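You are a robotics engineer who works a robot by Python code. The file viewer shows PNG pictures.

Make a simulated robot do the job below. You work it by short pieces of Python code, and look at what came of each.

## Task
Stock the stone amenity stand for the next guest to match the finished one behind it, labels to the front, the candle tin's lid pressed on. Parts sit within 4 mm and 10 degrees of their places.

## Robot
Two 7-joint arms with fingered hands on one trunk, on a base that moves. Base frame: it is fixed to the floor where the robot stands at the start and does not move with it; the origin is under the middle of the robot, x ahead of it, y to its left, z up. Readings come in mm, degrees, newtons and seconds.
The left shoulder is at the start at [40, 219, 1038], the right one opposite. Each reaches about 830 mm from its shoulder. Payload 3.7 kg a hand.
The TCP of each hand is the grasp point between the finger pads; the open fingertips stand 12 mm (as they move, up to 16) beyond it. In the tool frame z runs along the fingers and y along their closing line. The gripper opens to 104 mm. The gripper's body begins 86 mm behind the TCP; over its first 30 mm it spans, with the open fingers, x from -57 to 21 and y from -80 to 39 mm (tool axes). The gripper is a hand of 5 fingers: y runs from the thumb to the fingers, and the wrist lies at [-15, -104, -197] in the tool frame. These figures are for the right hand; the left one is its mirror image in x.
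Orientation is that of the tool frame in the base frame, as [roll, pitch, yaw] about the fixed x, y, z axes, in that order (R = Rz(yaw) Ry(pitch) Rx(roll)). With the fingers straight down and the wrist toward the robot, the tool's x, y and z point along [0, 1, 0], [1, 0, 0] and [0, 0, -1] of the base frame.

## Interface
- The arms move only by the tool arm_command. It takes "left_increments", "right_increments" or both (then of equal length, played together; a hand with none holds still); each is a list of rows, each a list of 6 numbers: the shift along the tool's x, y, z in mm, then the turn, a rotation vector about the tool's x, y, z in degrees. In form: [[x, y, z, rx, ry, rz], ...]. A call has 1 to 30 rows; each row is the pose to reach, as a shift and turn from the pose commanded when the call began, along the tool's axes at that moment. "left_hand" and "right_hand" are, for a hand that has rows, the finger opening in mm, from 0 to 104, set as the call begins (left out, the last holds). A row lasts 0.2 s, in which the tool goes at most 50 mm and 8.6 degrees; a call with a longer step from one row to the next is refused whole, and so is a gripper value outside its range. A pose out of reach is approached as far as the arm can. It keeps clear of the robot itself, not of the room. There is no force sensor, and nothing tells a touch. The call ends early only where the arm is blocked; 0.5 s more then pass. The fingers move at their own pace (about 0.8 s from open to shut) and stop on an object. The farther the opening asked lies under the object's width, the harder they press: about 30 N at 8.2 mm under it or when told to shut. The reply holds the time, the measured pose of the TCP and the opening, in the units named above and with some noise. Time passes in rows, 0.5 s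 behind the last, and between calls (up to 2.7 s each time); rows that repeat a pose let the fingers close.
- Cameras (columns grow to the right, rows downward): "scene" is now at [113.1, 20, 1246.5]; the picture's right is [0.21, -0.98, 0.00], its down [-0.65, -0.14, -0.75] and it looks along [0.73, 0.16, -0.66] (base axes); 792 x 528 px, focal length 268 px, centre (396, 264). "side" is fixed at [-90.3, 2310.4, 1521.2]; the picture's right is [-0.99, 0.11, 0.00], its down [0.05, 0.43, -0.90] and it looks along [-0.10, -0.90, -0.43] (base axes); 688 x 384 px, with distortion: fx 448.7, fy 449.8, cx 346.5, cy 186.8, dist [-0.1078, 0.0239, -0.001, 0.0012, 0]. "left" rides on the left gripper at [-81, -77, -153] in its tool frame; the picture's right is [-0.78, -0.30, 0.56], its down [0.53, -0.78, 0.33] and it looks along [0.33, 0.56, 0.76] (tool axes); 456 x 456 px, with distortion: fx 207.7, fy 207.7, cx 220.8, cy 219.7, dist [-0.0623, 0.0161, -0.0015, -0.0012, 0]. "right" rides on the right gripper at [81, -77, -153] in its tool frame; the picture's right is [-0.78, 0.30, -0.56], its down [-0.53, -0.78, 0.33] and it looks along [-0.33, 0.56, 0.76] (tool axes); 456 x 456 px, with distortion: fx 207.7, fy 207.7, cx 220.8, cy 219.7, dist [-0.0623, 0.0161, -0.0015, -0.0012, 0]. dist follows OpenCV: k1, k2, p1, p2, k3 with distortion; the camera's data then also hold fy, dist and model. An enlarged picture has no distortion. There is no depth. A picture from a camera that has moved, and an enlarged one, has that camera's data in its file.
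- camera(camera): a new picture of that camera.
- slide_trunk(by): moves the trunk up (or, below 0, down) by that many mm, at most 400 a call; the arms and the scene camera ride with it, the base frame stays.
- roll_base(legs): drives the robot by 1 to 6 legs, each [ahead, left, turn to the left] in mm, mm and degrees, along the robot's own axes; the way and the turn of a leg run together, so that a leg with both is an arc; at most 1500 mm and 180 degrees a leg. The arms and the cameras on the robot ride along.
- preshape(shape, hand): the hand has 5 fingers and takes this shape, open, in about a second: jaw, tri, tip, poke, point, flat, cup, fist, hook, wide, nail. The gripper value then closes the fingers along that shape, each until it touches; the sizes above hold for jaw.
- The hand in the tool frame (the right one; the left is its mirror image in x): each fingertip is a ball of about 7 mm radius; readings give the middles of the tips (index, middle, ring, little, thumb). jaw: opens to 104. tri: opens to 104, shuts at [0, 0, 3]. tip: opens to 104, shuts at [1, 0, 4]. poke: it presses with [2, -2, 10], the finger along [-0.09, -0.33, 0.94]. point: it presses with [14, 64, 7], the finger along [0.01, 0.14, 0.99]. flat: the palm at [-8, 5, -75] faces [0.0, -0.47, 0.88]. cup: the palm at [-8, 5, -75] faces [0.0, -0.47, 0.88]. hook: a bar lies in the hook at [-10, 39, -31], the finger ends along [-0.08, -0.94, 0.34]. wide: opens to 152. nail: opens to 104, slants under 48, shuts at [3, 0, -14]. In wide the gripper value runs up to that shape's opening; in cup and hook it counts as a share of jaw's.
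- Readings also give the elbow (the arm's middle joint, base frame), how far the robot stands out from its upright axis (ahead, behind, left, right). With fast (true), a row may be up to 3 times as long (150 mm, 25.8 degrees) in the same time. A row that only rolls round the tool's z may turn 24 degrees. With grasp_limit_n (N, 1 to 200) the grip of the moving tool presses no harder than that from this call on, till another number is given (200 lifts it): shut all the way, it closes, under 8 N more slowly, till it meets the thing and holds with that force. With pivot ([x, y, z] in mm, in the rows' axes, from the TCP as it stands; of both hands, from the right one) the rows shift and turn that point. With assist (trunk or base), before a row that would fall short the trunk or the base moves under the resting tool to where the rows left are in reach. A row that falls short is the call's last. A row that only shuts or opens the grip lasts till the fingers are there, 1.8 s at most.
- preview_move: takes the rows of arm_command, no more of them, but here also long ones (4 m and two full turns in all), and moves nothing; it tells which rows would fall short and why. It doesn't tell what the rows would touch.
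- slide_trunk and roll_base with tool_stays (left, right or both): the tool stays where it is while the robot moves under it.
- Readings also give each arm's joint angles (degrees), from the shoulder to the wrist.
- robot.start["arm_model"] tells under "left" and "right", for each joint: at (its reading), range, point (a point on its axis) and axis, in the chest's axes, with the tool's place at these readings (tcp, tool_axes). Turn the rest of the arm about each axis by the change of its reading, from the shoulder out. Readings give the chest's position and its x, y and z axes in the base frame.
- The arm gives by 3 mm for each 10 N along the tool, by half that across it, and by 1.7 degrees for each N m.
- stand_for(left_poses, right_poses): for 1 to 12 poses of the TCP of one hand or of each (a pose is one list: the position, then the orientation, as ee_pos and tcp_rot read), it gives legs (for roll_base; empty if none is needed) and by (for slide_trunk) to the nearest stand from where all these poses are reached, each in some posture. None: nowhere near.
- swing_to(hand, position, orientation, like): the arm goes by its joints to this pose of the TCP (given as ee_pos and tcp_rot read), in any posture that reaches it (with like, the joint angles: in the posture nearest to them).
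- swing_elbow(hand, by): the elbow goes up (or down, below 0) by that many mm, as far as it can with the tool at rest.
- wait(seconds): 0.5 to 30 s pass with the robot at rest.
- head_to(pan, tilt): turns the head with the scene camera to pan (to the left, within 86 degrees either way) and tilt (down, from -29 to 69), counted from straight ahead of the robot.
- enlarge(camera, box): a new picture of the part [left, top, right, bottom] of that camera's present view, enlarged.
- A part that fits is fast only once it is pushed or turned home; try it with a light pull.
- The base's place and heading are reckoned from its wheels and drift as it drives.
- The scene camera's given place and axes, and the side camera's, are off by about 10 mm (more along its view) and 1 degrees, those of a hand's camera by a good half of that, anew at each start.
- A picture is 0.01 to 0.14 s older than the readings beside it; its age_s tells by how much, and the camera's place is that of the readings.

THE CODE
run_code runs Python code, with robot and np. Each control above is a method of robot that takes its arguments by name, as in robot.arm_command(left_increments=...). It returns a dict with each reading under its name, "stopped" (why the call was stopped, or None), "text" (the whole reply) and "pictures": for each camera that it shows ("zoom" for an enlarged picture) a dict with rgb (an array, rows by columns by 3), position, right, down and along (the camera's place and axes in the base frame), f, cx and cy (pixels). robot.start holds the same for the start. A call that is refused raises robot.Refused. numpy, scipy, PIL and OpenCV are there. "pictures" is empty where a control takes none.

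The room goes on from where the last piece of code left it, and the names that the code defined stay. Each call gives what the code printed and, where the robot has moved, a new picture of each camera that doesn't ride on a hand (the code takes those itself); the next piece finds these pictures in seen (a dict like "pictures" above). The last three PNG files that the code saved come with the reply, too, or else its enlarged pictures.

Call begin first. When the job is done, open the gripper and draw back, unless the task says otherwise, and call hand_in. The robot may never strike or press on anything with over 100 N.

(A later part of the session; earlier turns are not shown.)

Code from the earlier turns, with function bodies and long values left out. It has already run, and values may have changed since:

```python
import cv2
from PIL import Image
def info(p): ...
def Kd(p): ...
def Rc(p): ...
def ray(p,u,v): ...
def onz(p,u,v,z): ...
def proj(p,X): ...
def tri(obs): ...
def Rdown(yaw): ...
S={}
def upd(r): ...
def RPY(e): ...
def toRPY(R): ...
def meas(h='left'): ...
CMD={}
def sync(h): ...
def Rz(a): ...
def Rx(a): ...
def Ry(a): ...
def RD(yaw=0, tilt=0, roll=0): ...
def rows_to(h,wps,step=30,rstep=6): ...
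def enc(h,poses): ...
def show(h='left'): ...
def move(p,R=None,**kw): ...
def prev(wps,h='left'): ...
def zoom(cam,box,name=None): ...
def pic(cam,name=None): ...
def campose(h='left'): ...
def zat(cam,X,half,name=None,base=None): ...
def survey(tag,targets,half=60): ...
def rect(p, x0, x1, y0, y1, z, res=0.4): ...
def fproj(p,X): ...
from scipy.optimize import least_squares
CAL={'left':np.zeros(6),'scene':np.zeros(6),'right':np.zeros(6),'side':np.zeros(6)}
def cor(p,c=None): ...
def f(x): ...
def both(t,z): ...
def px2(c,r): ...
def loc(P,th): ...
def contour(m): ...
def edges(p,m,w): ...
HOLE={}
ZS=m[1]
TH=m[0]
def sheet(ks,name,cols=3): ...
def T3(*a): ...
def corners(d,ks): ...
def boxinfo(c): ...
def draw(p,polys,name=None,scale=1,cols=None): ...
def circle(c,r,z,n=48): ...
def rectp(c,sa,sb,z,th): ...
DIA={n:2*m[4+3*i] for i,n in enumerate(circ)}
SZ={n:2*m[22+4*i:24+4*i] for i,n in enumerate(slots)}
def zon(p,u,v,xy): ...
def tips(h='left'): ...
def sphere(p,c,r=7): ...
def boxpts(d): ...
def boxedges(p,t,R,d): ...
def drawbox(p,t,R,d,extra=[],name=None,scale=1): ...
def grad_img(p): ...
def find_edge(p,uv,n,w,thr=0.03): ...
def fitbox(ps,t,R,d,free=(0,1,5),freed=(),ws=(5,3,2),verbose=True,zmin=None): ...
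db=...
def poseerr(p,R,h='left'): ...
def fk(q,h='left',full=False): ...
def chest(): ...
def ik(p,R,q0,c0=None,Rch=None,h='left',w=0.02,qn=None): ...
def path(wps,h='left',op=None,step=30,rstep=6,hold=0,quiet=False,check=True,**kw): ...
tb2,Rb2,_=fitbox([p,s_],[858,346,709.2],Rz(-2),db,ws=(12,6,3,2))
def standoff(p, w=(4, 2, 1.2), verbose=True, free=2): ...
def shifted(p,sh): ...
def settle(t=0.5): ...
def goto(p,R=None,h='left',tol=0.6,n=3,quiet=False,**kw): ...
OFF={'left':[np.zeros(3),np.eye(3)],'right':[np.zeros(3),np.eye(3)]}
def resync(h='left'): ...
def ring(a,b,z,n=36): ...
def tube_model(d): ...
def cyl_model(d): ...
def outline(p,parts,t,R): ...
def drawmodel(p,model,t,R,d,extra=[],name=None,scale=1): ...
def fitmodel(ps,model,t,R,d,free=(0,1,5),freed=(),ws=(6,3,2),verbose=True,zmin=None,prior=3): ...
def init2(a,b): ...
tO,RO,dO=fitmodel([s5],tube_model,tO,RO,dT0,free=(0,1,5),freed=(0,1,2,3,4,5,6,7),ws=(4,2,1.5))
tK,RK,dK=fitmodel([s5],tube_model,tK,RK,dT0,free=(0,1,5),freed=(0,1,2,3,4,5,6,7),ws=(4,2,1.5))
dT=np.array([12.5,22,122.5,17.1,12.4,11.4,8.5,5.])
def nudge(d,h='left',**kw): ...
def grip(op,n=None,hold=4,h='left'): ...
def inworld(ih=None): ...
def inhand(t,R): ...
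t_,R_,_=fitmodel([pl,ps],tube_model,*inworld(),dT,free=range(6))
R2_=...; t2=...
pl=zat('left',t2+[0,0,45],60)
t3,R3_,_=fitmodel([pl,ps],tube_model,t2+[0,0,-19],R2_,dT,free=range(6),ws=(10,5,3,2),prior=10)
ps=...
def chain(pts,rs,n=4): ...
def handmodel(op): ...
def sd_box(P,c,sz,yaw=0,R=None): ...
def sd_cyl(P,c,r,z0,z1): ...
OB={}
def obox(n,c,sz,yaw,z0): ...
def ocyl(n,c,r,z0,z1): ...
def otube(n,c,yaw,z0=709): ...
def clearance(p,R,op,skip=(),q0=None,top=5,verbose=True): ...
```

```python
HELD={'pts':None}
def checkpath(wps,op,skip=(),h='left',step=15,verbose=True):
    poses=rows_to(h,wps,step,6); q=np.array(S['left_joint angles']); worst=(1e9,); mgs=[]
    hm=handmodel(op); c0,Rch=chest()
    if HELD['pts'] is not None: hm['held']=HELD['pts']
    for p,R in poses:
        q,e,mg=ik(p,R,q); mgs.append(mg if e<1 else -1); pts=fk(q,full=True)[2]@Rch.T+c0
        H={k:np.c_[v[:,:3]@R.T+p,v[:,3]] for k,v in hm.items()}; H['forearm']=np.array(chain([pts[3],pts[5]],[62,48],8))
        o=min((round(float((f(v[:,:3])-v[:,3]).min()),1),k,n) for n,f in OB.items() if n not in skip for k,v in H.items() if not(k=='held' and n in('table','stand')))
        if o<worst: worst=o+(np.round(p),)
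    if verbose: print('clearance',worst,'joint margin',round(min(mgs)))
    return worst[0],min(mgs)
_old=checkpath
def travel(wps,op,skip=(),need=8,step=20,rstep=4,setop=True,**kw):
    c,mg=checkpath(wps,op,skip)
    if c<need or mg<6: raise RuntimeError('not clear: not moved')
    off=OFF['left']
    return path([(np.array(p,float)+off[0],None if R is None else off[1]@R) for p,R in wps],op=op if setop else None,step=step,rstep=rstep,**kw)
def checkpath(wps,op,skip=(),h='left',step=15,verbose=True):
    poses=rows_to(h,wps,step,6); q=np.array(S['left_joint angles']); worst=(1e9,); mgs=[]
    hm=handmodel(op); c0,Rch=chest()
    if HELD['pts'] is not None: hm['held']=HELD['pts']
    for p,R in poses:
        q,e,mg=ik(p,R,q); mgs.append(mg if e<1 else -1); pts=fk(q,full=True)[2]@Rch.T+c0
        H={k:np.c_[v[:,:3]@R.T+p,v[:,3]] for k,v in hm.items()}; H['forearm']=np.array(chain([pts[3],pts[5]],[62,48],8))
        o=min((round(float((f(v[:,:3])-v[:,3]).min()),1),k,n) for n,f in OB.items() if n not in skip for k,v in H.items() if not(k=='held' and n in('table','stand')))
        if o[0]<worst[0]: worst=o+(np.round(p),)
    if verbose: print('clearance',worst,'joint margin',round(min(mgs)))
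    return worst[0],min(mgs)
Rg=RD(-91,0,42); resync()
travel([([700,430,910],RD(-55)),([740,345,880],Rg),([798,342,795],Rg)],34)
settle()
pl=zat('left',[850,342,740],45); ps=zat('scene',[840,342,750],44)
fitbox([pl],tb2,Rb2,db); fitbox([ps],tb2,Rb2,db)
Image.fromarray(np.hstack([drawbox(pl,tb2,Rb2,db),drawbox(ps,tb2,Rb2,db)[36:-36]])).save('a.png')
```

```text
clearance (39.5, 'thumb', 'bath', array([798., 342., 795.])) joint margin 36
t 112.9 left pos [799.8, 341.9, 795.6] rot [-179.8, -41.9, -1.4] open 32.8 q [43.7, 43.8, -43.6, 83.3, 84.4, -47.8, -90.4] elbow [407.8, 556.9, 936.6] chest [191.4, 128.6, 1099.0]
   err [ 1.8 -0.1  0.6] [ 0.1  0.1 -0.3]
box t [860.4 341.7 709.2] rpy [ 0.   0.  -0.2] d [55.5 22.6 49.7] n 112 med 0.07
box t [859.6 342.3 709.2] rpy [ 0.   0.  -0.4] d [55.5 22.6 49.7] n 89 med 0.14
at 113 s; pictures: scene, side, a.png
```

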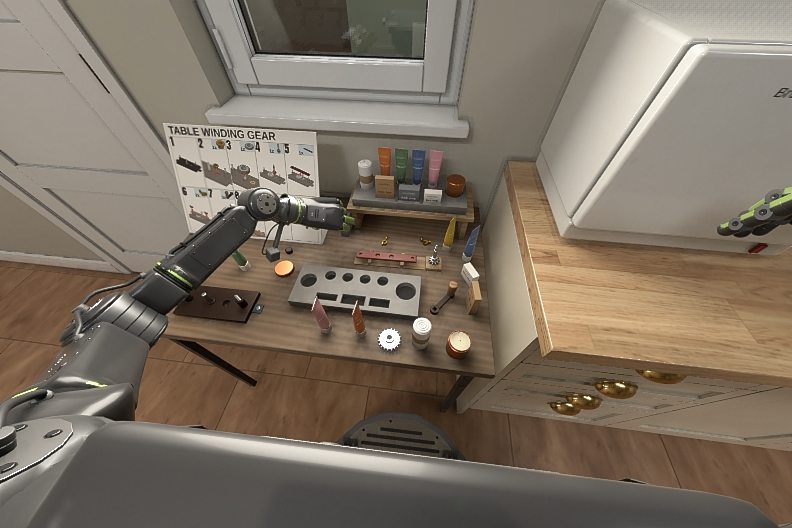

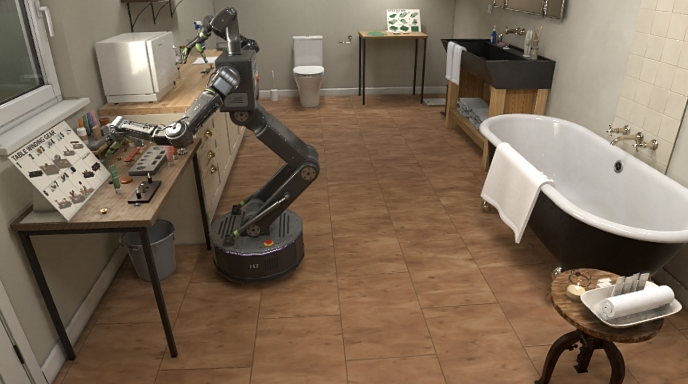

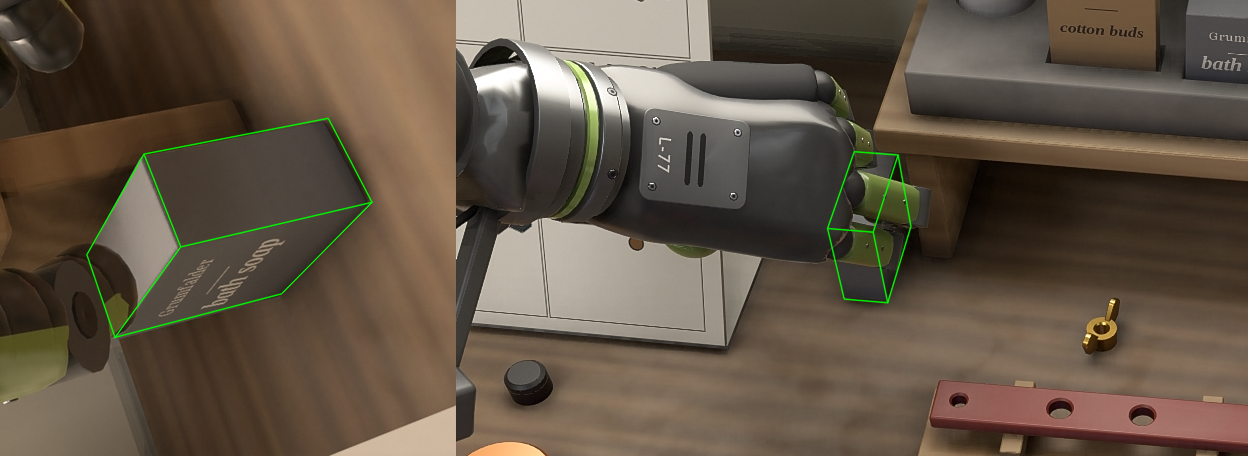

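```python
Rg=RD(-90.3,0,42); tb2=np.array([860.4,341.7,709.2]); Rb2=Rz(-0.3)
checkpath([([842,341.7,748],Rg)],33,skip=('bath',))
goto([820,341.7,772],Rg,step=8,n=2)
pl=zat('left',[850,342,740],50); t_,R_,_=fitbox([pl],tb2,Rb2,db)
goto([t_[0]-18.5,t_[1],748],Rg,step=5,n=1)
pl=zat('left',[850,342,740],60); ps=zat('scene',[840,342,750],44); t_,R_,_=fitbox([pl],tb2,Rb2,db)
pd=zoom('side',[60,115,175,179],'b')
Image.fromarray(np.hstack([drawbox(pl,t_,R_,db),ps['rgb'][36:-36]])).save('a.png')
```

```text
clearance (3.0, 'middle', 'riserleg', array([842., 342., 748.])) joint margin 57
t 115.8 left pos [820.5, 340.8, 772.9] rot [179.8, -42.2, -0.4] open 32.8 q [44.3, 39.4, -43.6, 75.4, 85.6, -46.7, -96.3] elbow [422.3, 538.6, 926.7] chest [191.5, 128.5, 1099.0]
   left to go [-0.5  0.9 -0.9] [0.15, 0.2, 0.23] iters 2 off [-1.4 -1.9  1.8]
box t [861.6 341.5 709.2] rpy [ 0.  0. -0.] d [55.5 22.6 49.7] n 76 med 0.13
t 118.0 left pos [842.6, 340.1, 748.6] rot [179.9, -42.1, -0.6] open 32.8 q [45.7, 34.3, -43.1, 65.2, 87.8, -46.6, -104.2] elbow [436.0, 515.2, 921.3] chest [191.6, 128.5, 1099.0]
   left to go [ 0.5  1.4 -0.6] [0.08, 0.1, 0.37] iters 1 off [-2.1 -1.9  1.4]
box t [862.2 341.1 709.2] rpy [0.  0.  0.2] d [55.5 22.6 49.7] n 103 med 0.22
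at 118 s; pictures: scene, side, b.png, a.png
```

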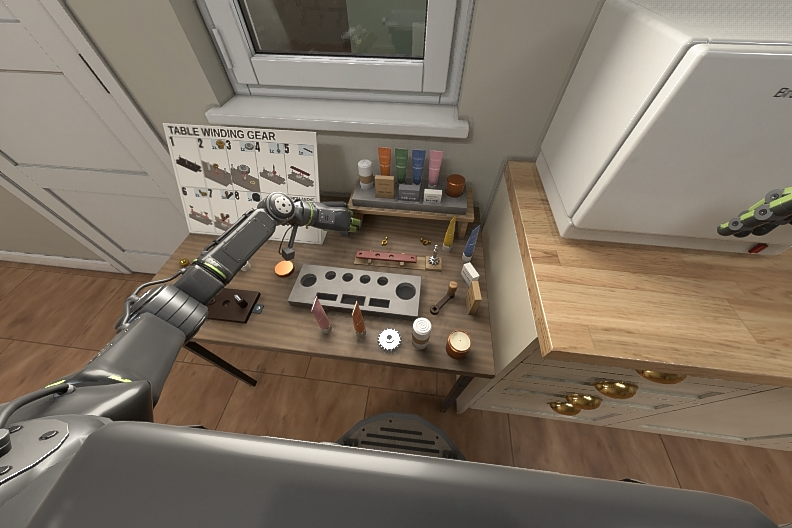

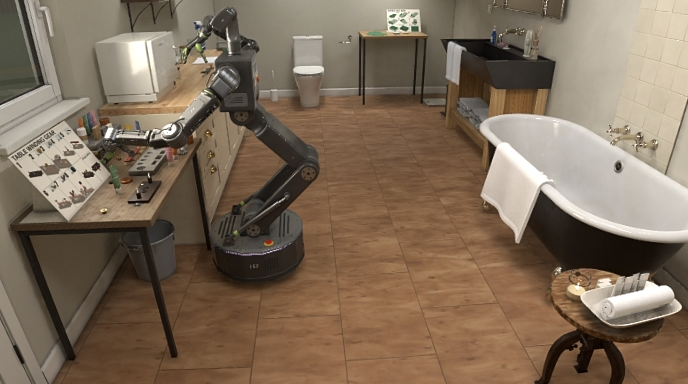

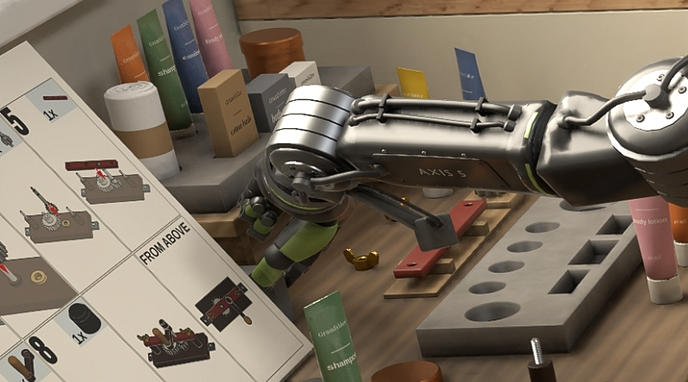

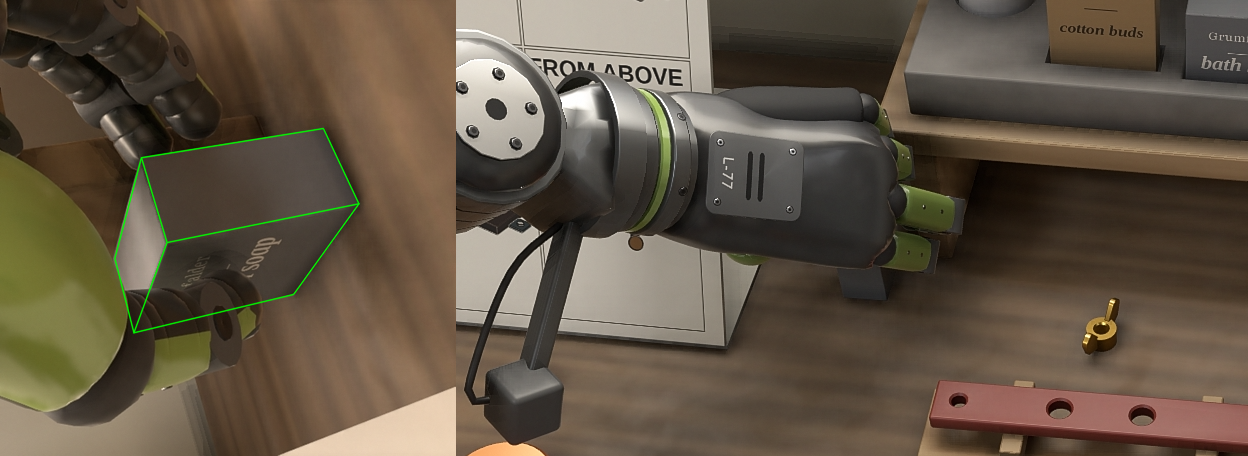

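```python
nudge([2.2,1.0,0],hold=1)
grip(0,12,hold=5)
pl0=zat('left',[850,342,740],60); t0,R0_,_=fitbox([pl0],t_,R_,db); IH=inhand(t0,R0_); zg=meas()[0][2]
nudge([0,1,6],step=3)
nudge([-40,5,3],step=8,quiet=False)
pl=zat('left',inworld()[0]+[-10,0,30],60); ps=zat('scene',inworld()[0]+[0,0,30],44); print(inworld()[0]); t1,R1_,_=fitbox([pl,ps],*inworld(),db,free=range(6))
Image.fromarray(np.hstack([drawbox(pl,t1,R1_,db),drawbox(ps,t1,R1_,db)[36:-36]])).save('a.png')
```

```text
opening 17.8 tips [[-9.1, 16.3, 3.9], [7.7, 15.6, 3.7]] [0.4, -17.1, 3.4] pos [844.9, 341.1, 747.9]
box t [862.9 340.8 709.2] rpy [0.  0.  1.6] d [55.5 22.6 49.7] n 85 med 0.21
t 123.2 left pos [805.3, 348.2, 757.0] rot [179.7, -42.1, -0.4] open 17.8 q [40.5, 41.1, -42.3, 77.8, 85.8, -45.3, -97.2] elbow [403.4, 546.8, 919.2] chest [191.3, 128.7, 1099.0]
   err [ 2.1  1.6 -1.4] [ 0.1 -0.  -0.1]
[823.4 347.9 718.3]
box t [820.  349.1 718.3] rpy [0.2 0.7 0.7] d [55.5 22.6 49.7] n 183 med 0.12
at 123 s; pictures: scene, side, a.png
```

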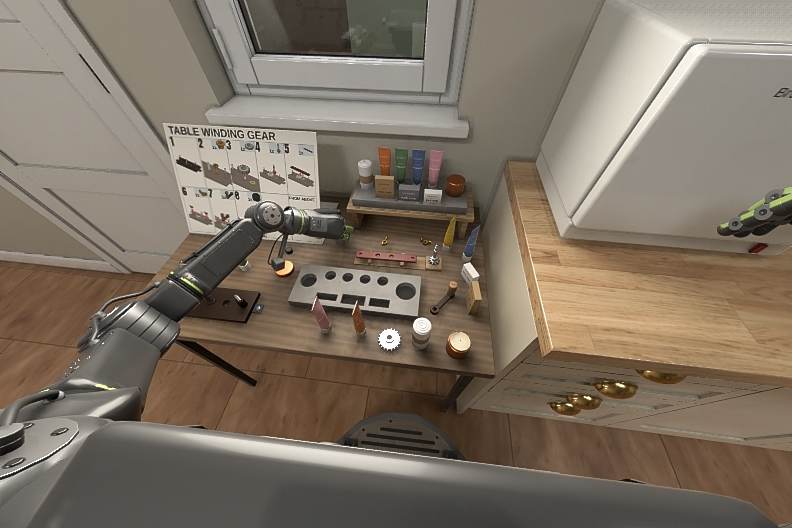

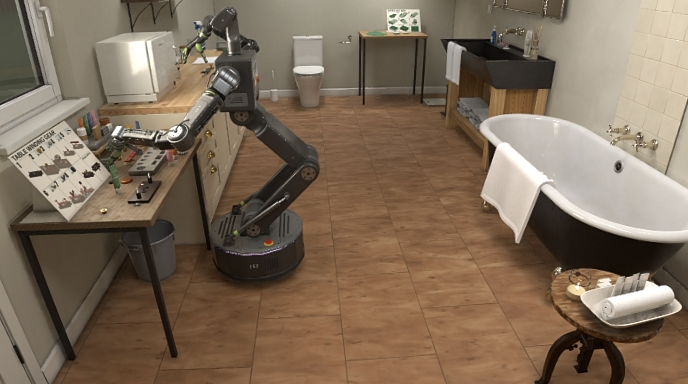

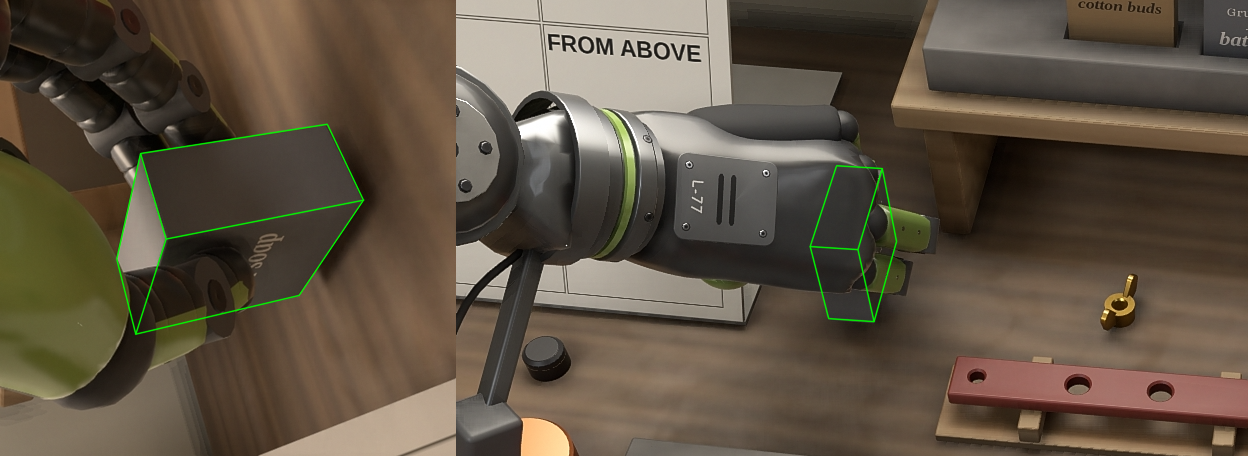

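```python
IH=inhand(t1,R1_)
checkpath([([752,354,757],Rg),([752,354,747],Rg)],20,skip=('bath',))
nudge([-53,6,0],step=12)
nudge([0,0,-6],step=3)
pl=zat('left',inworld()[0]+[-10,0,30],60); ps=zat('scene',inworld()[0]+[0,0,30],44); print(inworld()[0]); t1,R1_,_=fitbox([pl,ps],*inworld(),db,free=range(6))
nudge([0,0,709.0-t1[2]-0.5],step=2,quiet=False)
grip(24,hold=3); grip(36,hold=3)
nudge([-20,0,25],step=6); nudge([-10,0,60],step=15)
ps=zat('scene',[770,355,735],44); pl=zat('left',[770,355,735],45)
tb,Rb,_=fitbox([pl],np.r_[t1[:2],709.2],Rz(0.5),db);  tb,Rb,_=fitbox([ps],tb,Rb,db)
Image.fromarray(np.hstack([drawbox(pl,tb,Rb,db),drawbox(ps,tb,Rb,db)[36:-36]])).save('a.png')
```

```text
clearance (21.0, 'index', 'table', array([752., 354., 747.])) joint margin 52
[766.1 355.8 712.5]
box t [765.9 353.8 712.3] rpy [-2.2  1.1 -0.3] d [55.5 22.6 49.7] n 129 med 0.22
t 126.4 left pos [750.6, 354.2, 748.1] rot [179.8, -42.2, -0.4] open 17.9 q [32.6, 49.2, -42.8, 90.5, 84.7, -39.8, -91.9] elbow [363.5, 579.2, 926.6] chest [190.7, 129.6, 1098.0]
   err [ 0.4  1.6 -0.5] [ 0.2 -0.1  0. ]
opening 22.7 tips [[-8.1, 19.0, 4.1], [7.8, 18.5, 4.1]] [-0.4, -19.9, 3.6] pos [753.0, 353.7, 747.0]
opening 35.3 tips [[-9.6, 25.1, 4.4], [8.3, 25.3, 4.7]] [0.0, -26.1, 3.1] pos [753.0, 353.7, 747.0]
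box t [766.8 354.1 709.2] rpy [0.  0.  0.4] d [55.5 22.6 49.7] n 117 med 0.07
box t [766.3 354.4 709.2] rpy [0.  0.  0.5] d [55.5 22.6 49.7] n 104 med 0.12
at 133 s; pictures: scene, side, a.png
```

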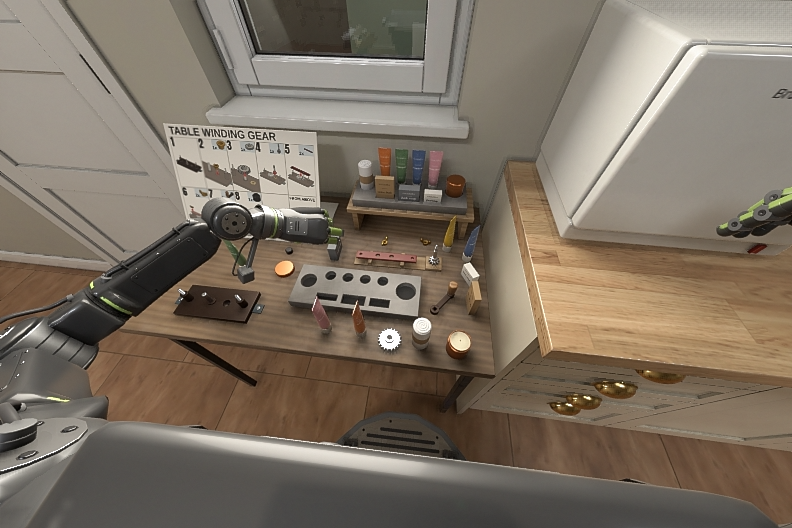

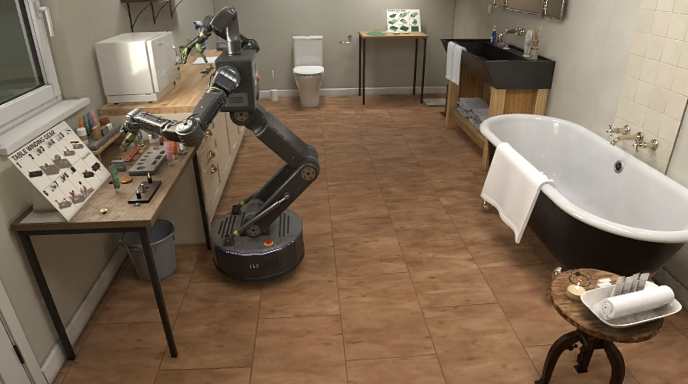

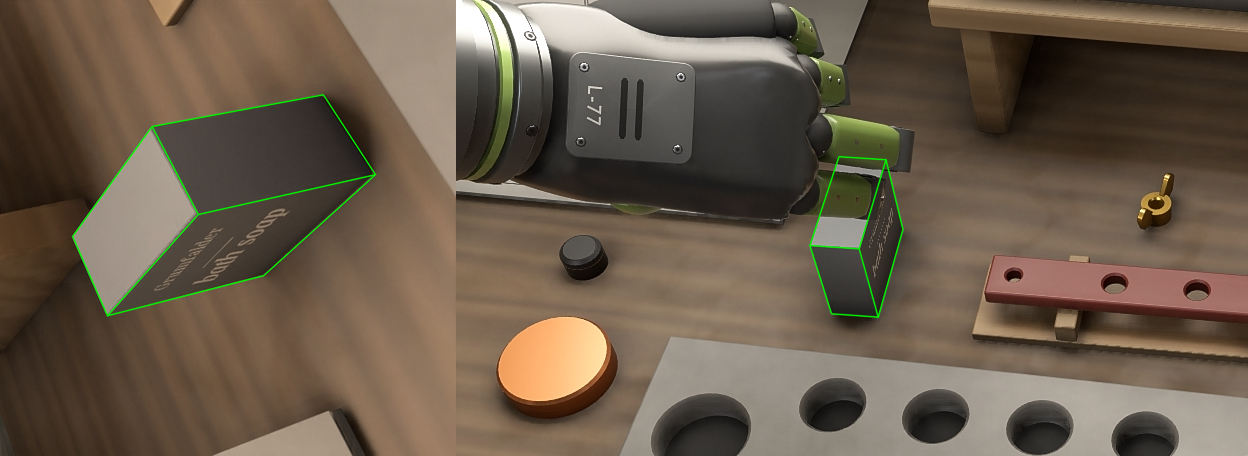

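```python
obox('bath',tb,(55.5,22.6,49.7),0.5,709)
Rg=RD(-89.5); resync()
travel([([745,354,850],RD(-89.5,0,20)),([766.5,354.2,810],Rg)],38)
sd=zoom('side',[95,130,210,194],'b'); sd['cam']='side'; print(info(sd))
cr=rectp(HOLE['out'],*SZ['out'],ZS,TH)
draw(sd,[cr]+[circle(HOLE[n],DIA[n]/2,ZS) for n in DIA],'a',2);
```

```text
clearance (41.6, 'index', 'bath', array([766., 354., 810.])) joint margin 28
t 136.1 left pos [766.7, 353.7, 811.8] rot [-179.9, 0.3, 0.5] open 36.6 q [64.5, 31.3, -49.2, 51.7, 92.7, -87.9, -77.3] elbow [491.2, 498.5, 991.5] chest [192.7, 128.8, 1099.1]
   err [ 0.2 -0.5  1.8] [ 0.1  0.3 -0. ]
{'position': [-90.3, 2310.4, 1521.2], 'right': [-0.9944, 0.1054, 0.0], 'down': [0.0456, 0.4299, -0.9017], 'along': [-0.0951, -0.8967, -0.4323], 'f': 2506.2, 'cx': 1459.0, 'cy': 333.5, 'age_s': 0.105, 'cam': 'side'}
at 136 s; pictures: scene, side, b.png, a.png
```

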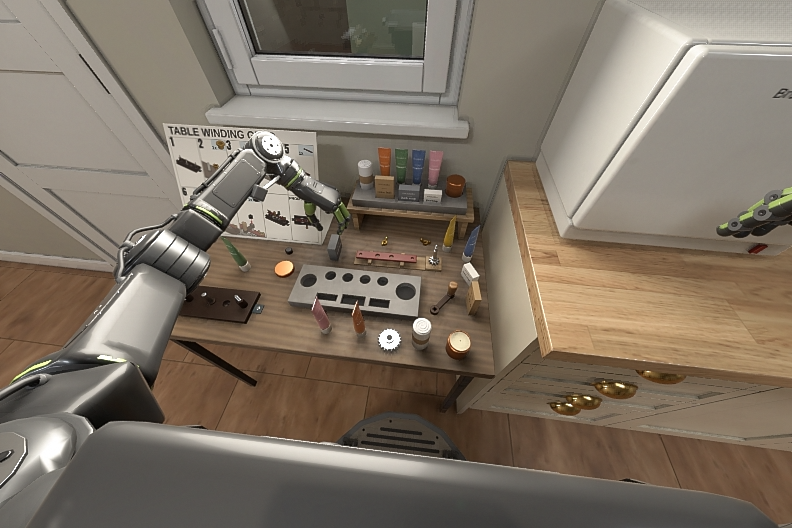

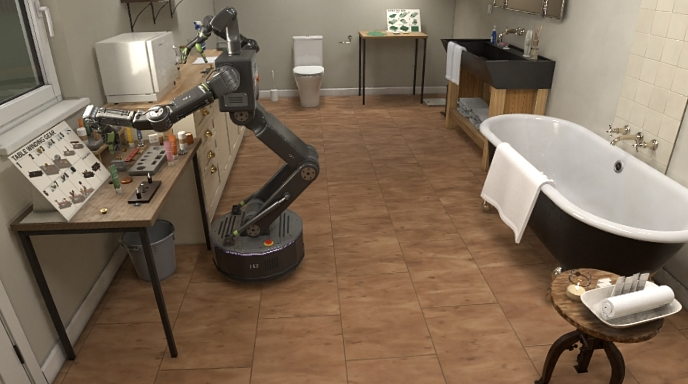

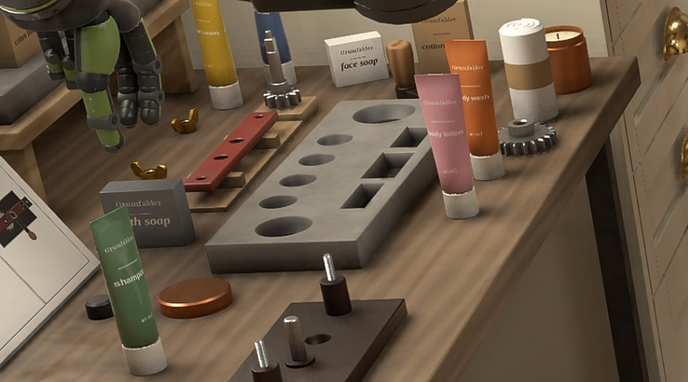

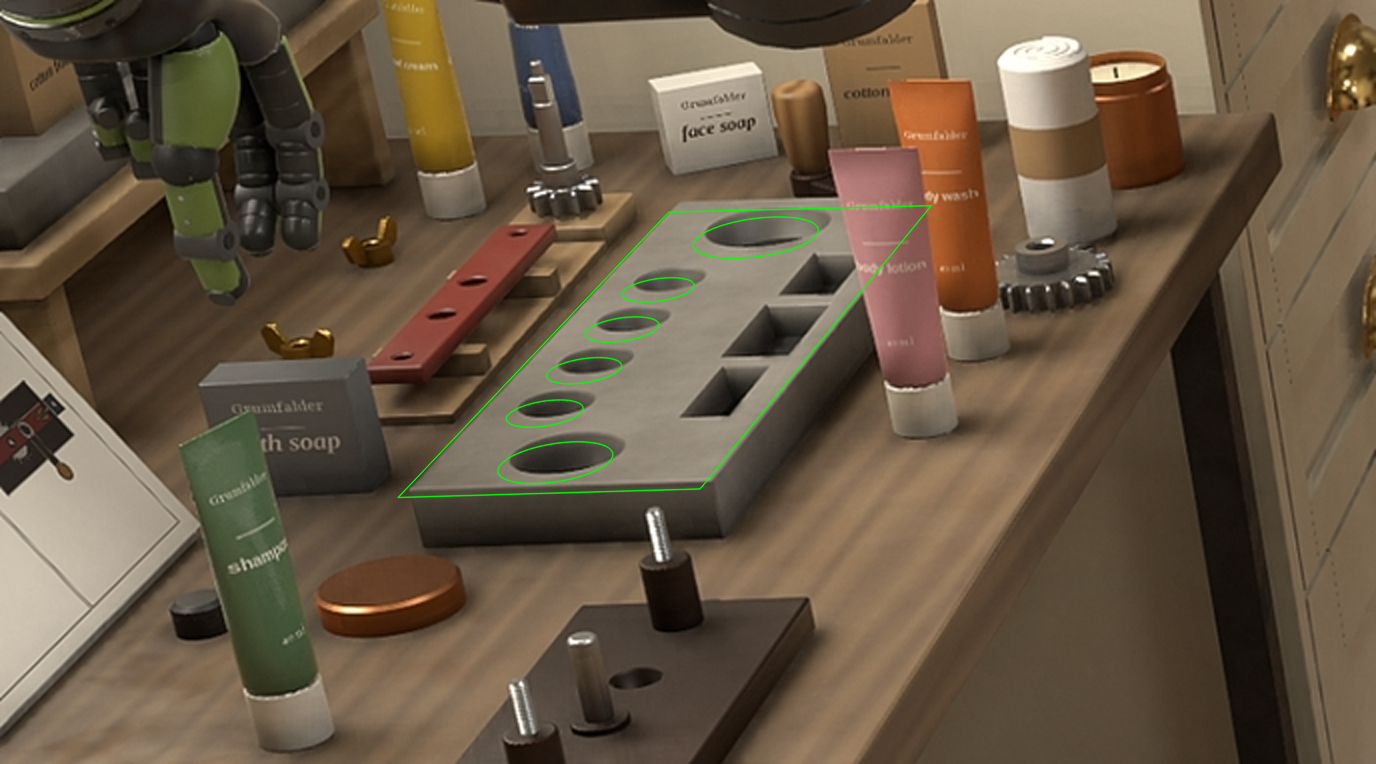

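```python
def tubetop(t,R): return [t+R@[17.1,0,122.5],t+R@[-17.1,0,122.5]]
Pb=boxpts(db)@Rb.T+tb
pts=[(cr[0],(410,491)),(cr[3],(713,482)),(cr[1],(680,201)),(cr[0]-[0,0,26.7],(424,547)),(cr[3]-[0,0,26.7],(723,537))]
pts+=[(np.r_[HOLE[n],ZS],uv) for n,uv in zip(DIA,[(567,455),(555,403),(595,362),(633,321),(669,281),(767,229)])]
pts+=list(zip(tubetop(tK,RK),[(829,150),(917,148)]))+list(zip(tubetop(tO,RO),[(891,81),(971,80)]))+list(zip(Pb[4:],[(199,385),(351,378),(366,357),(218,363)]))
P3=np.array([a for a,b in pts]); U=(np.array([b for a,b in pts])+.5)/2-.5
f=lambda c: np.r_[(fproj(cor(sd,c),P3)-U).ravel()/0.6,c[:3]/15,c[3:]/1.2]
so=least_squares(f,np.zeros(6),loss='soft_l1'); CAL['side']=so.x.copy(); print(np.round(so.x,2).tolist()); print(np.round((fproj(cor(sd),P3)-U).T,1))
fitmodel([sd],tube_model,tK,RK,dT,free=(0,2),ws=(2,1.5)); fitbox([sd],tb,Rb,db,free=(0,2),ws=(2,1.5))
drawbox(sd,tb,Rb,db,[cr]+[circle(HOLE[n],DIA[n]/2,ZS) for n in DIA]+[rectp(HOLE[n],*SZ[n],ZS,TH) for n in('cot','bath','face')],'b',2)
goto([766.5,354.2,780],Rg,step=10,n=1)
pl=zat('left',[766,354,740],50); t_,R_,_=fitbox([pl],tb,Rb,db)
goto([t_[0],t_[1],751],RD(toRPY(R_)[2]-90),step=6,n=2)
pl=zat('left',[766,354,740],55); ps=zat('scene',[766,354,750],44); t_,R_,_=fitbox([pl],t_,R_,db)
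Image.fromarray(np.hstack([drawbox(pl,t_,R_,db),drawbox(ps,tb,Rb,db)[36:-36]])).save('a.png')
```

```text
[-8.71, 8.34, 9.91, 0.11, -0.02, 0.06]
[[-0.1  0.  -0.1  0.3  1.5  0.4  0.8  0.4  0.4  0.4  0.4 -0.1 -0.2 -1.4 -0.3 -1.1 -3.5 -1.2 -0. ]
 [-2.1 -2.   0.9  1.3  1.8 -1.6  0.  -0.8 -0.8 -0.5 -0.6  0.6  0.2  0.7  1.2 -0.2  0.2  0.1  0.1]]
fit t [533.7 322.8 710.1] rpy [ 0.   0.  -0.8] d [ 12.5  22.  122.5  17.1  12.4  11.4   8.5   5. ] n 144 med 0.27
box t [766.1 354.4 709.4] rpy [0.  0.  0.5] d [55.5 22.6 49.7] n 107 med 0.23
t 137.6 left pos [766.1, 354.1, 778.7] rot [-179.9, 0.3, 0.5] open 36.6 q [62.2, 29.9, -49.2, 48.5, 91.8, -85.6, -80.8] elbow [489.2, 491.3, 976.7] chest [192.7, 128.8, 1099.1]
   left to go [0.4 0.1 1.3] [-0.1, -0.3, 0.0] iters 1 off [ 0.6  0.4 -1.1]
box t [765.2 354.8 709.2] rpy [0.  0.  0.5] d [55.5 22.6 49.7] n 101 med 0.1
t 140.2 left pos [765.6, 354.4, 751.4] rot [179.6, -0.2, 0.6] open 36.6 q [59.9, 28.9, -48.8, 46.2, 91.2, -83.2, -83.9] elbow [485.5, 487.3, 969.4] chest [192.7, 128.8, 1099.1]
   left to go [-0.4  0.4 -0.4] [0.4, 0.2, -0.09] iters 2 off [ 0.6 -1.3 -1.1]
box t [765.8 353.9 709.2] rpy [0.  0.  0.5] d [55.5 22.6 49.7] n 100 med 0.09
at 140 s; pictures: scene, side, b.png, a.png
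```

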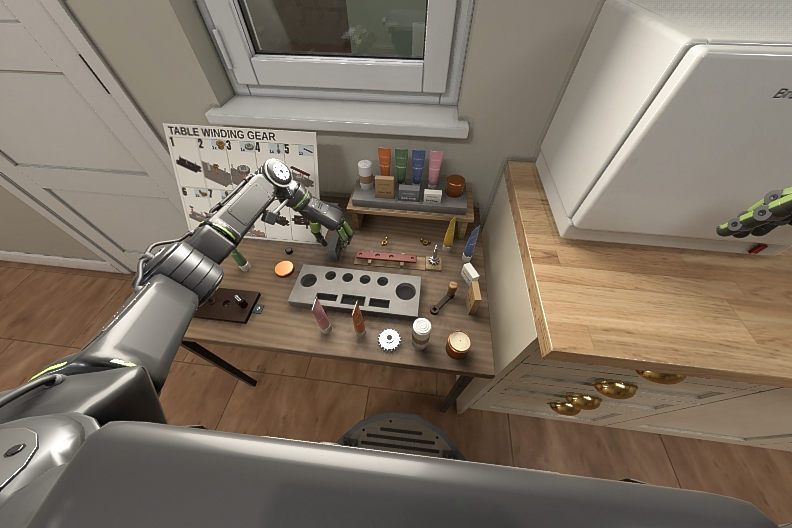

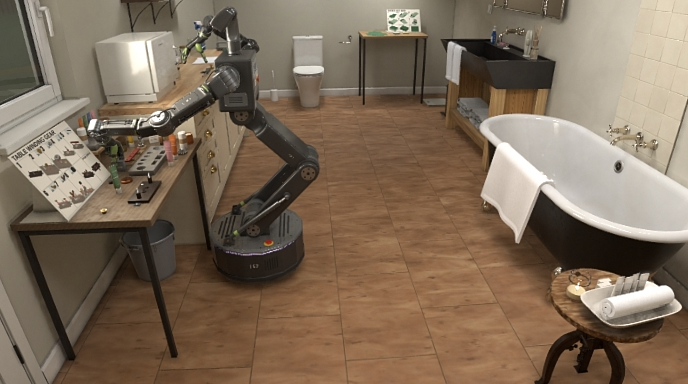

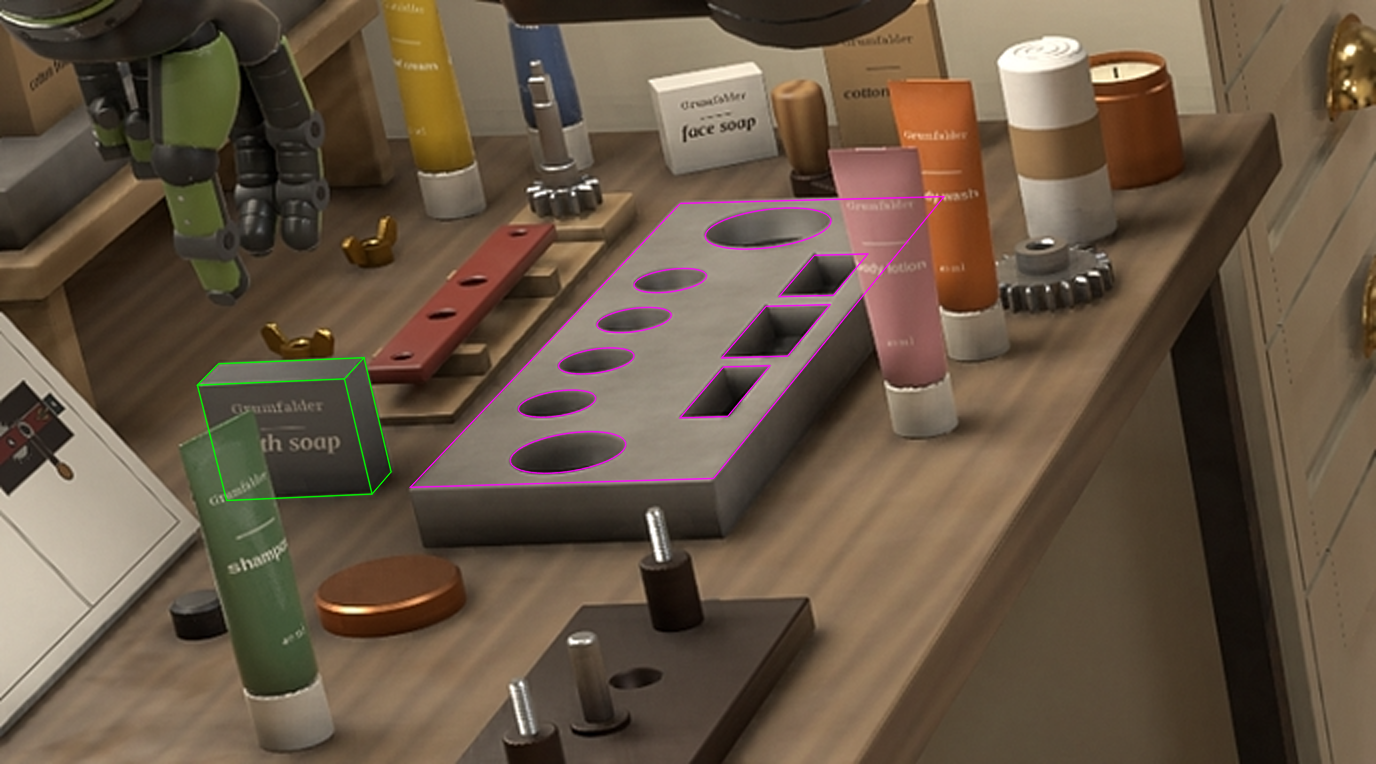

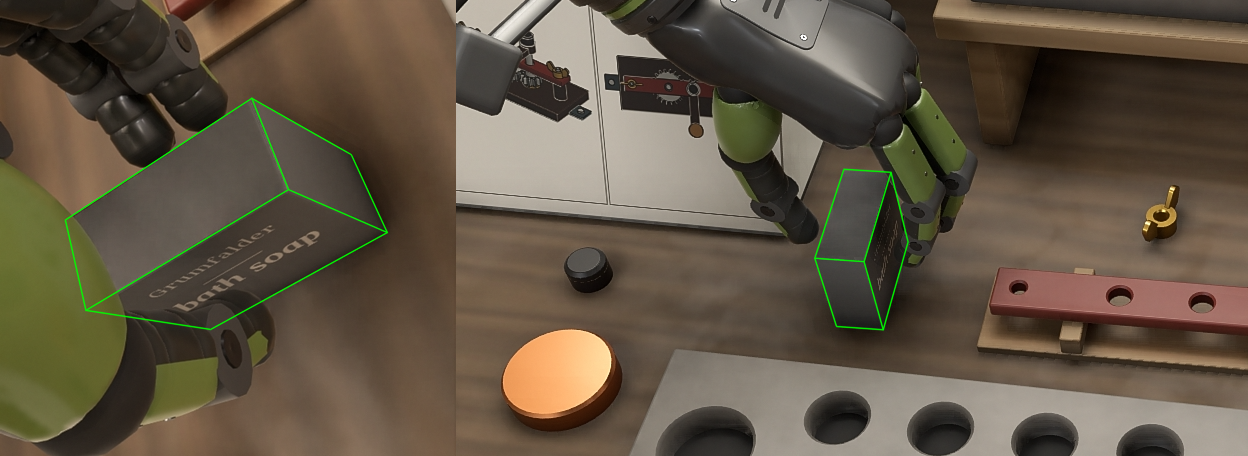

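```python
grip(0,12,hold=5)
pl0=zat('left',[766,354,740],55); t0,R0_,_=fitbox([pl0],t_,R_,db); IH=inhand(t0,R0_); print('in hand',IH[0])
def heldpts(P): HELD['pts']=np.c_[P@IH[1].T+IH[0],np.full(len(P),1.)]
def tcp_for(t,R):
    Rt=R@IH[1].T; return np.array(t)-Rt@IH[0],Rt
heldpts(boxpts(db))
nudge([0,0,20],step=7)
Rslot=Rz(90+TH)
pg,Rg=tcp_for(np.r_[HOLE['bath'],ZS+20],Rslot)
travel([([755,350,840],None),([670,300,850],RD(-30)),(pg+[0,0,30],Rg),(pg,Rg)],20,skip=('bath',),setop=False,need=5)
def look(X,hl=55,hs=40):
    pl=zat('left',X,hl); ps=zat('scene',X,hs); pd=zat('side',X,32); return pl,ps,pd
STANDW=[cr]+[circle(HOLE[n],DIA[n]/2,ZS) for n in DIA]+[rectp(HOLE[n],*SZ[n],ZS,TH) for n in('cot','bath','face')]
def cropc(im,p,X,w,h):
    u,v=fproj(cor(p),np.array(X,float))[0]; H,W_=im.shape[:2]; l=int(np.clip(u-w/2,0,W_-w)); t=int(np.clip(v-h/2,0,H-h)); return im[t:t+h,l:l+w]
def trio(ims,pp,X,name='a'):
    a_=ims[0]; b_=cropc(ims[1],pp[1],X,456,456); c_=cv2.resize(cropc(ims[2],pp[2],X,228,228),(456,456),interpolation=cv2.INTER_CUBIC)
    Image.fromarray(np.hstack([a_,b_,c_])).save(name+'.png')
X=inworld()[0]+[0,0,5]; pl,ps,pd=look(X)
sh=standoff(pl); pl=shifted(pl,sh); standoff(ps)
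print(inworld()[0]); t1,R1_,_=fitbox([pl,ps,pd],*inworld(),db,free=range(6))
trio([drawbox(p,t1,R1_,db,STANDW) for p in(pl,ps,pd)],(pl,ps,pd),X)
```

```text
opening 17.4 tips [[-8.7, 16.4, 3.7], [9.0, 15.8, 3.5]] [0.5, -17.4, 3.0] pos [765.5, 354.1, 751.3]
box t [766.1 354.5 709.2] rpy [0.  0.  0.1] d [55.5 22.6 49.7] n 89 med 0.1
in hand [ 0.4 -0.6 42.1]
clearance (27.8, 'thumb', 'orange', array([603., 269., 798.])) joint margin 11
t 149.6 left pos [601.8, 267.8, 799.6] rot [179.7, 0.1, 88.5] open 17.4 q [40.1, 43.3, -57.9, 130.6, 24.3, -92.2, 65.3] elbow [395.9, 550.7, 922.7] chest [191.4, 127.7, 1100.4]
   err [-2.  0.  3.] [-0.1  0.3  0.1]
left stand shift [2.06, 1.72, 0.0] n 65 med 0.12
scene stand shift [0.05, 0.0, 0.0] n 114 med 0.1
[601.4 268.2 757.5]
box t [602.2 268.2 758.6] rpy [ 0.6  1.1 88.2] d [55.5 22.6 49.7] n 323 med 0.24
at 150 s; pictures: scene, side, a.png
```

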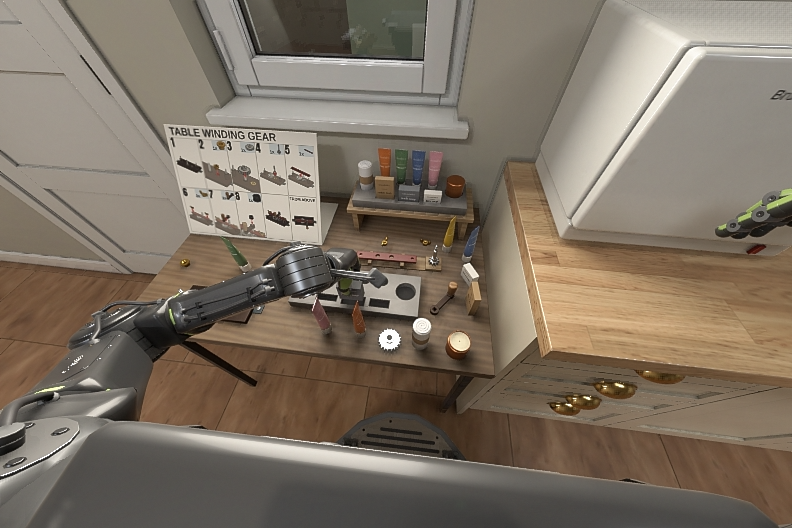

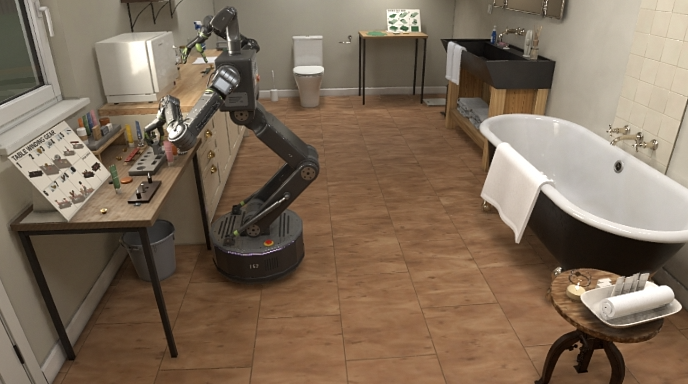

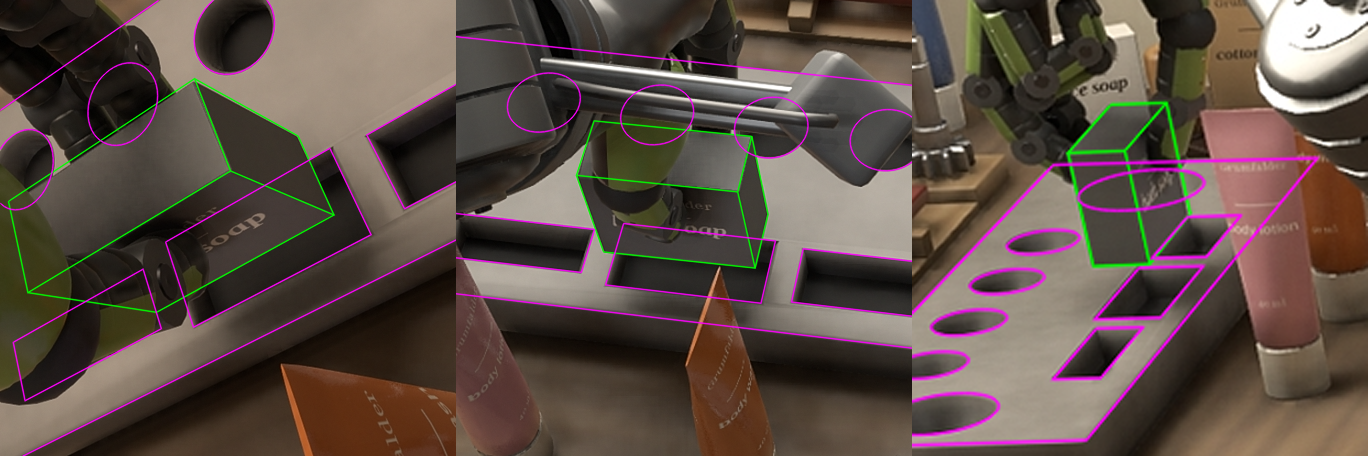

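```python
def measure(fit,X=None,name='a',hl=55,use=(0,1,2),**kw):
    global IH
    t0,R0_=inworld(); X=t0+[0,0,5] if X is None else X
    pl,ps,pd=look(X,hl); sh=standoff(pl,free=3,w=(4,2,1.2,1.2)); pl=shifted(pl,sh); pp=(pl,ps,pd)
    for p,fr in zip(pp,((0,1,2),(0,1),(0,2))): fit([p],t0,R0_,free=fr,**kw)
    t1,R1_,_=fit([pp[i] for i in use],t0,R0_,free=range(6),**kw); IH=inhand(t1,R1_)
    return t1,R1_,pp
def fitB(d): return lambda ps,t,R,**kw: fitbox(ps,t,R,d,**kw)
def correct(t1,R1_,t,R,step=6,rot=True,**kw):
    # move the held thing from (t1,R1_) to (t,R)
    dR=R@R1_.T if rot else np.eye(3); pc,Rcm=CMD['left']; pm,_=meas()
    return move(pc+(np.array(t)+dR@(pm-t1)-pm),dR@Rcm,step=step,quiet=True,**kw)
standoff(zat('left',X,55),free=3,w=(4,2,1.2,1.2))
correct(t1,R1_,np.r_[HOLE['bath'],ZS+4],Rslot,hold=1); show()
t1,R1_,pp=measure(fitB(db)); print('off',t1-np.r_[HOLE['bath'],ZS])
trio([drawbox(p,t1,R1_,db,STANDW) for p in pp],pp,t1)
```

```text
left stand shift [1.84, 1.51, 0.55] n 65 med 0.1
t 150.8 left pos [602.4, 267.5, 779.9] rot [178.9, -1.0, 88.4] open 17.4 q [37.9, 43.1, -59.9, 129.3, 19.8, -90.2, 65.5] elbow [391.9, 551.1, 914.2] chest [191.5, 127.5, 1100.4]
left stand shift [0.87, -0.06, 0.21] n 61 med 0.25
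box t [603.1 269.5 739.1] rpy [-0.7 -0.8 88. ] d [55.5 22.6 49.7] n 100 med 0.18
box t [603.5 269.4 737.8] rpy [-0.7 -0.8 88. ] d [55.5 22.6 49.7] n 108 med 0.18
box t [603.7 268.7 739.2] rpy [-0.7 -0.8 88. ] d [55.5 22.6 49.7] n 117 med 0.43
box t [602.8 268.9 739.6] rpy [-0.2  0.1 88. ] d [55.5 22.6 49.7] n 323 med 0.19
off [-0.2 -0.8  3.9]
at 151 s; pictures: scene, side, a.png
```

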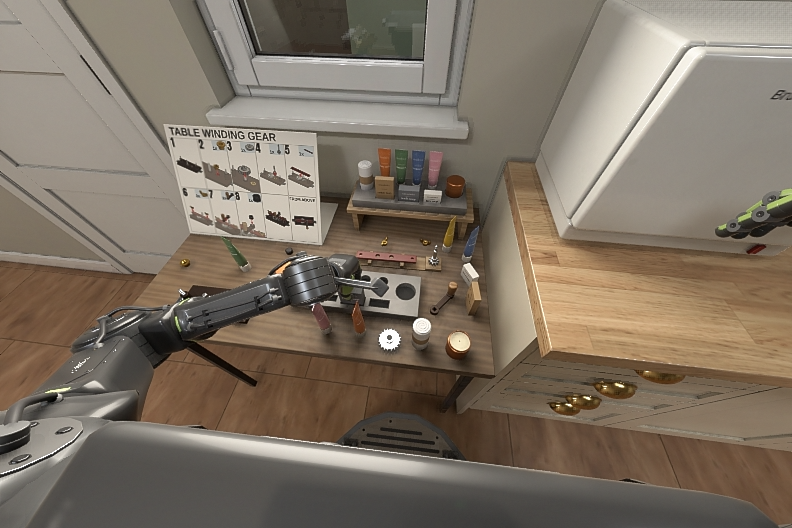

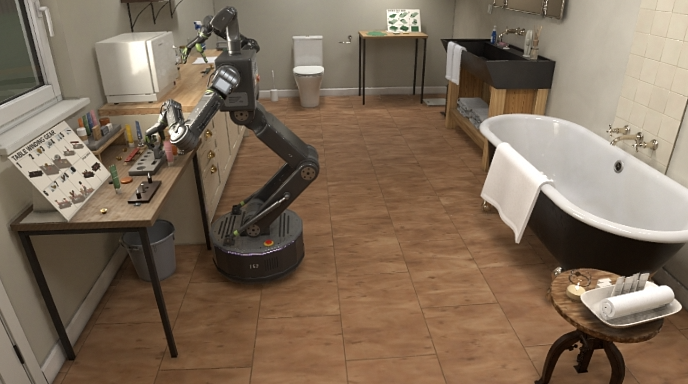

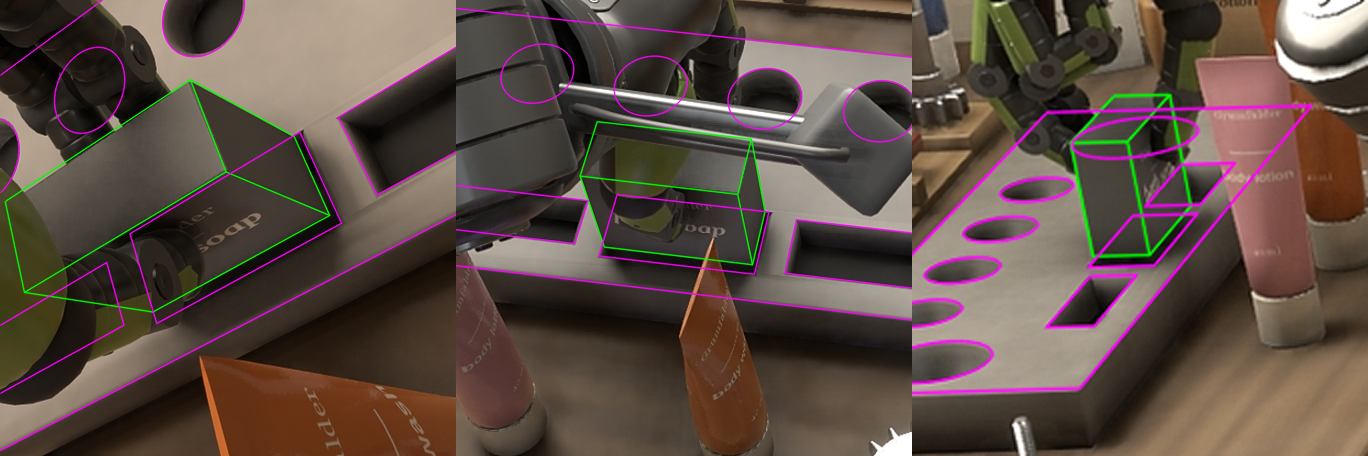

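```python
nudge([0,0.4,-9],step=2,quiet=False)
t1,R1_,pp=measure(fitB(db),zmin=ZS+1); print('off',t1-np.r_[HOLE['bath'],ZS])
trio([drawbox(p,t1,R1_,db,STANDW) for p in pp],pp,t1)
```

```text
t 152.3 left pos [604.9, 268.3, 771.0] rot [178.9, -1.0, 88.4] open 17.4 q [37.0, 43.1, -60.4, 128.3, 18.6, -88.6, 65.6] elbow [386.5, 549.1, 913.7] chest [191.3, 127.6, 1100.4]
   err [ 0.8 -0.5  2.3] [-0.   0.2  0. ]
left stand shift [1.39, -0.33, -0.57] n 45 med 0.11
box t [606.2 271.8 729.3] rpy [-0.2  0.1 88. ] d [55.5 22.6 49.7] n 50 med 0.12
box t [605.2 270.5 730.7] rpy [-0.2  0.1 88. ] d [55.5 22.6 49.7] n 73 med 0.16
box t [604.3 269.7 729.7] rpy [-0.2  0.1 88. ] d [55.5 22.6 49.7] n 91 med 0.38
box t [603.9 269.8 730. ] rpy [-0.3  0.3 87.4] d [55.5 22.6 49.7] n 237 med 0.2
off [ 0.9  0.1 -5.7]
at 152 s; pictures: scene, side, a.png
```

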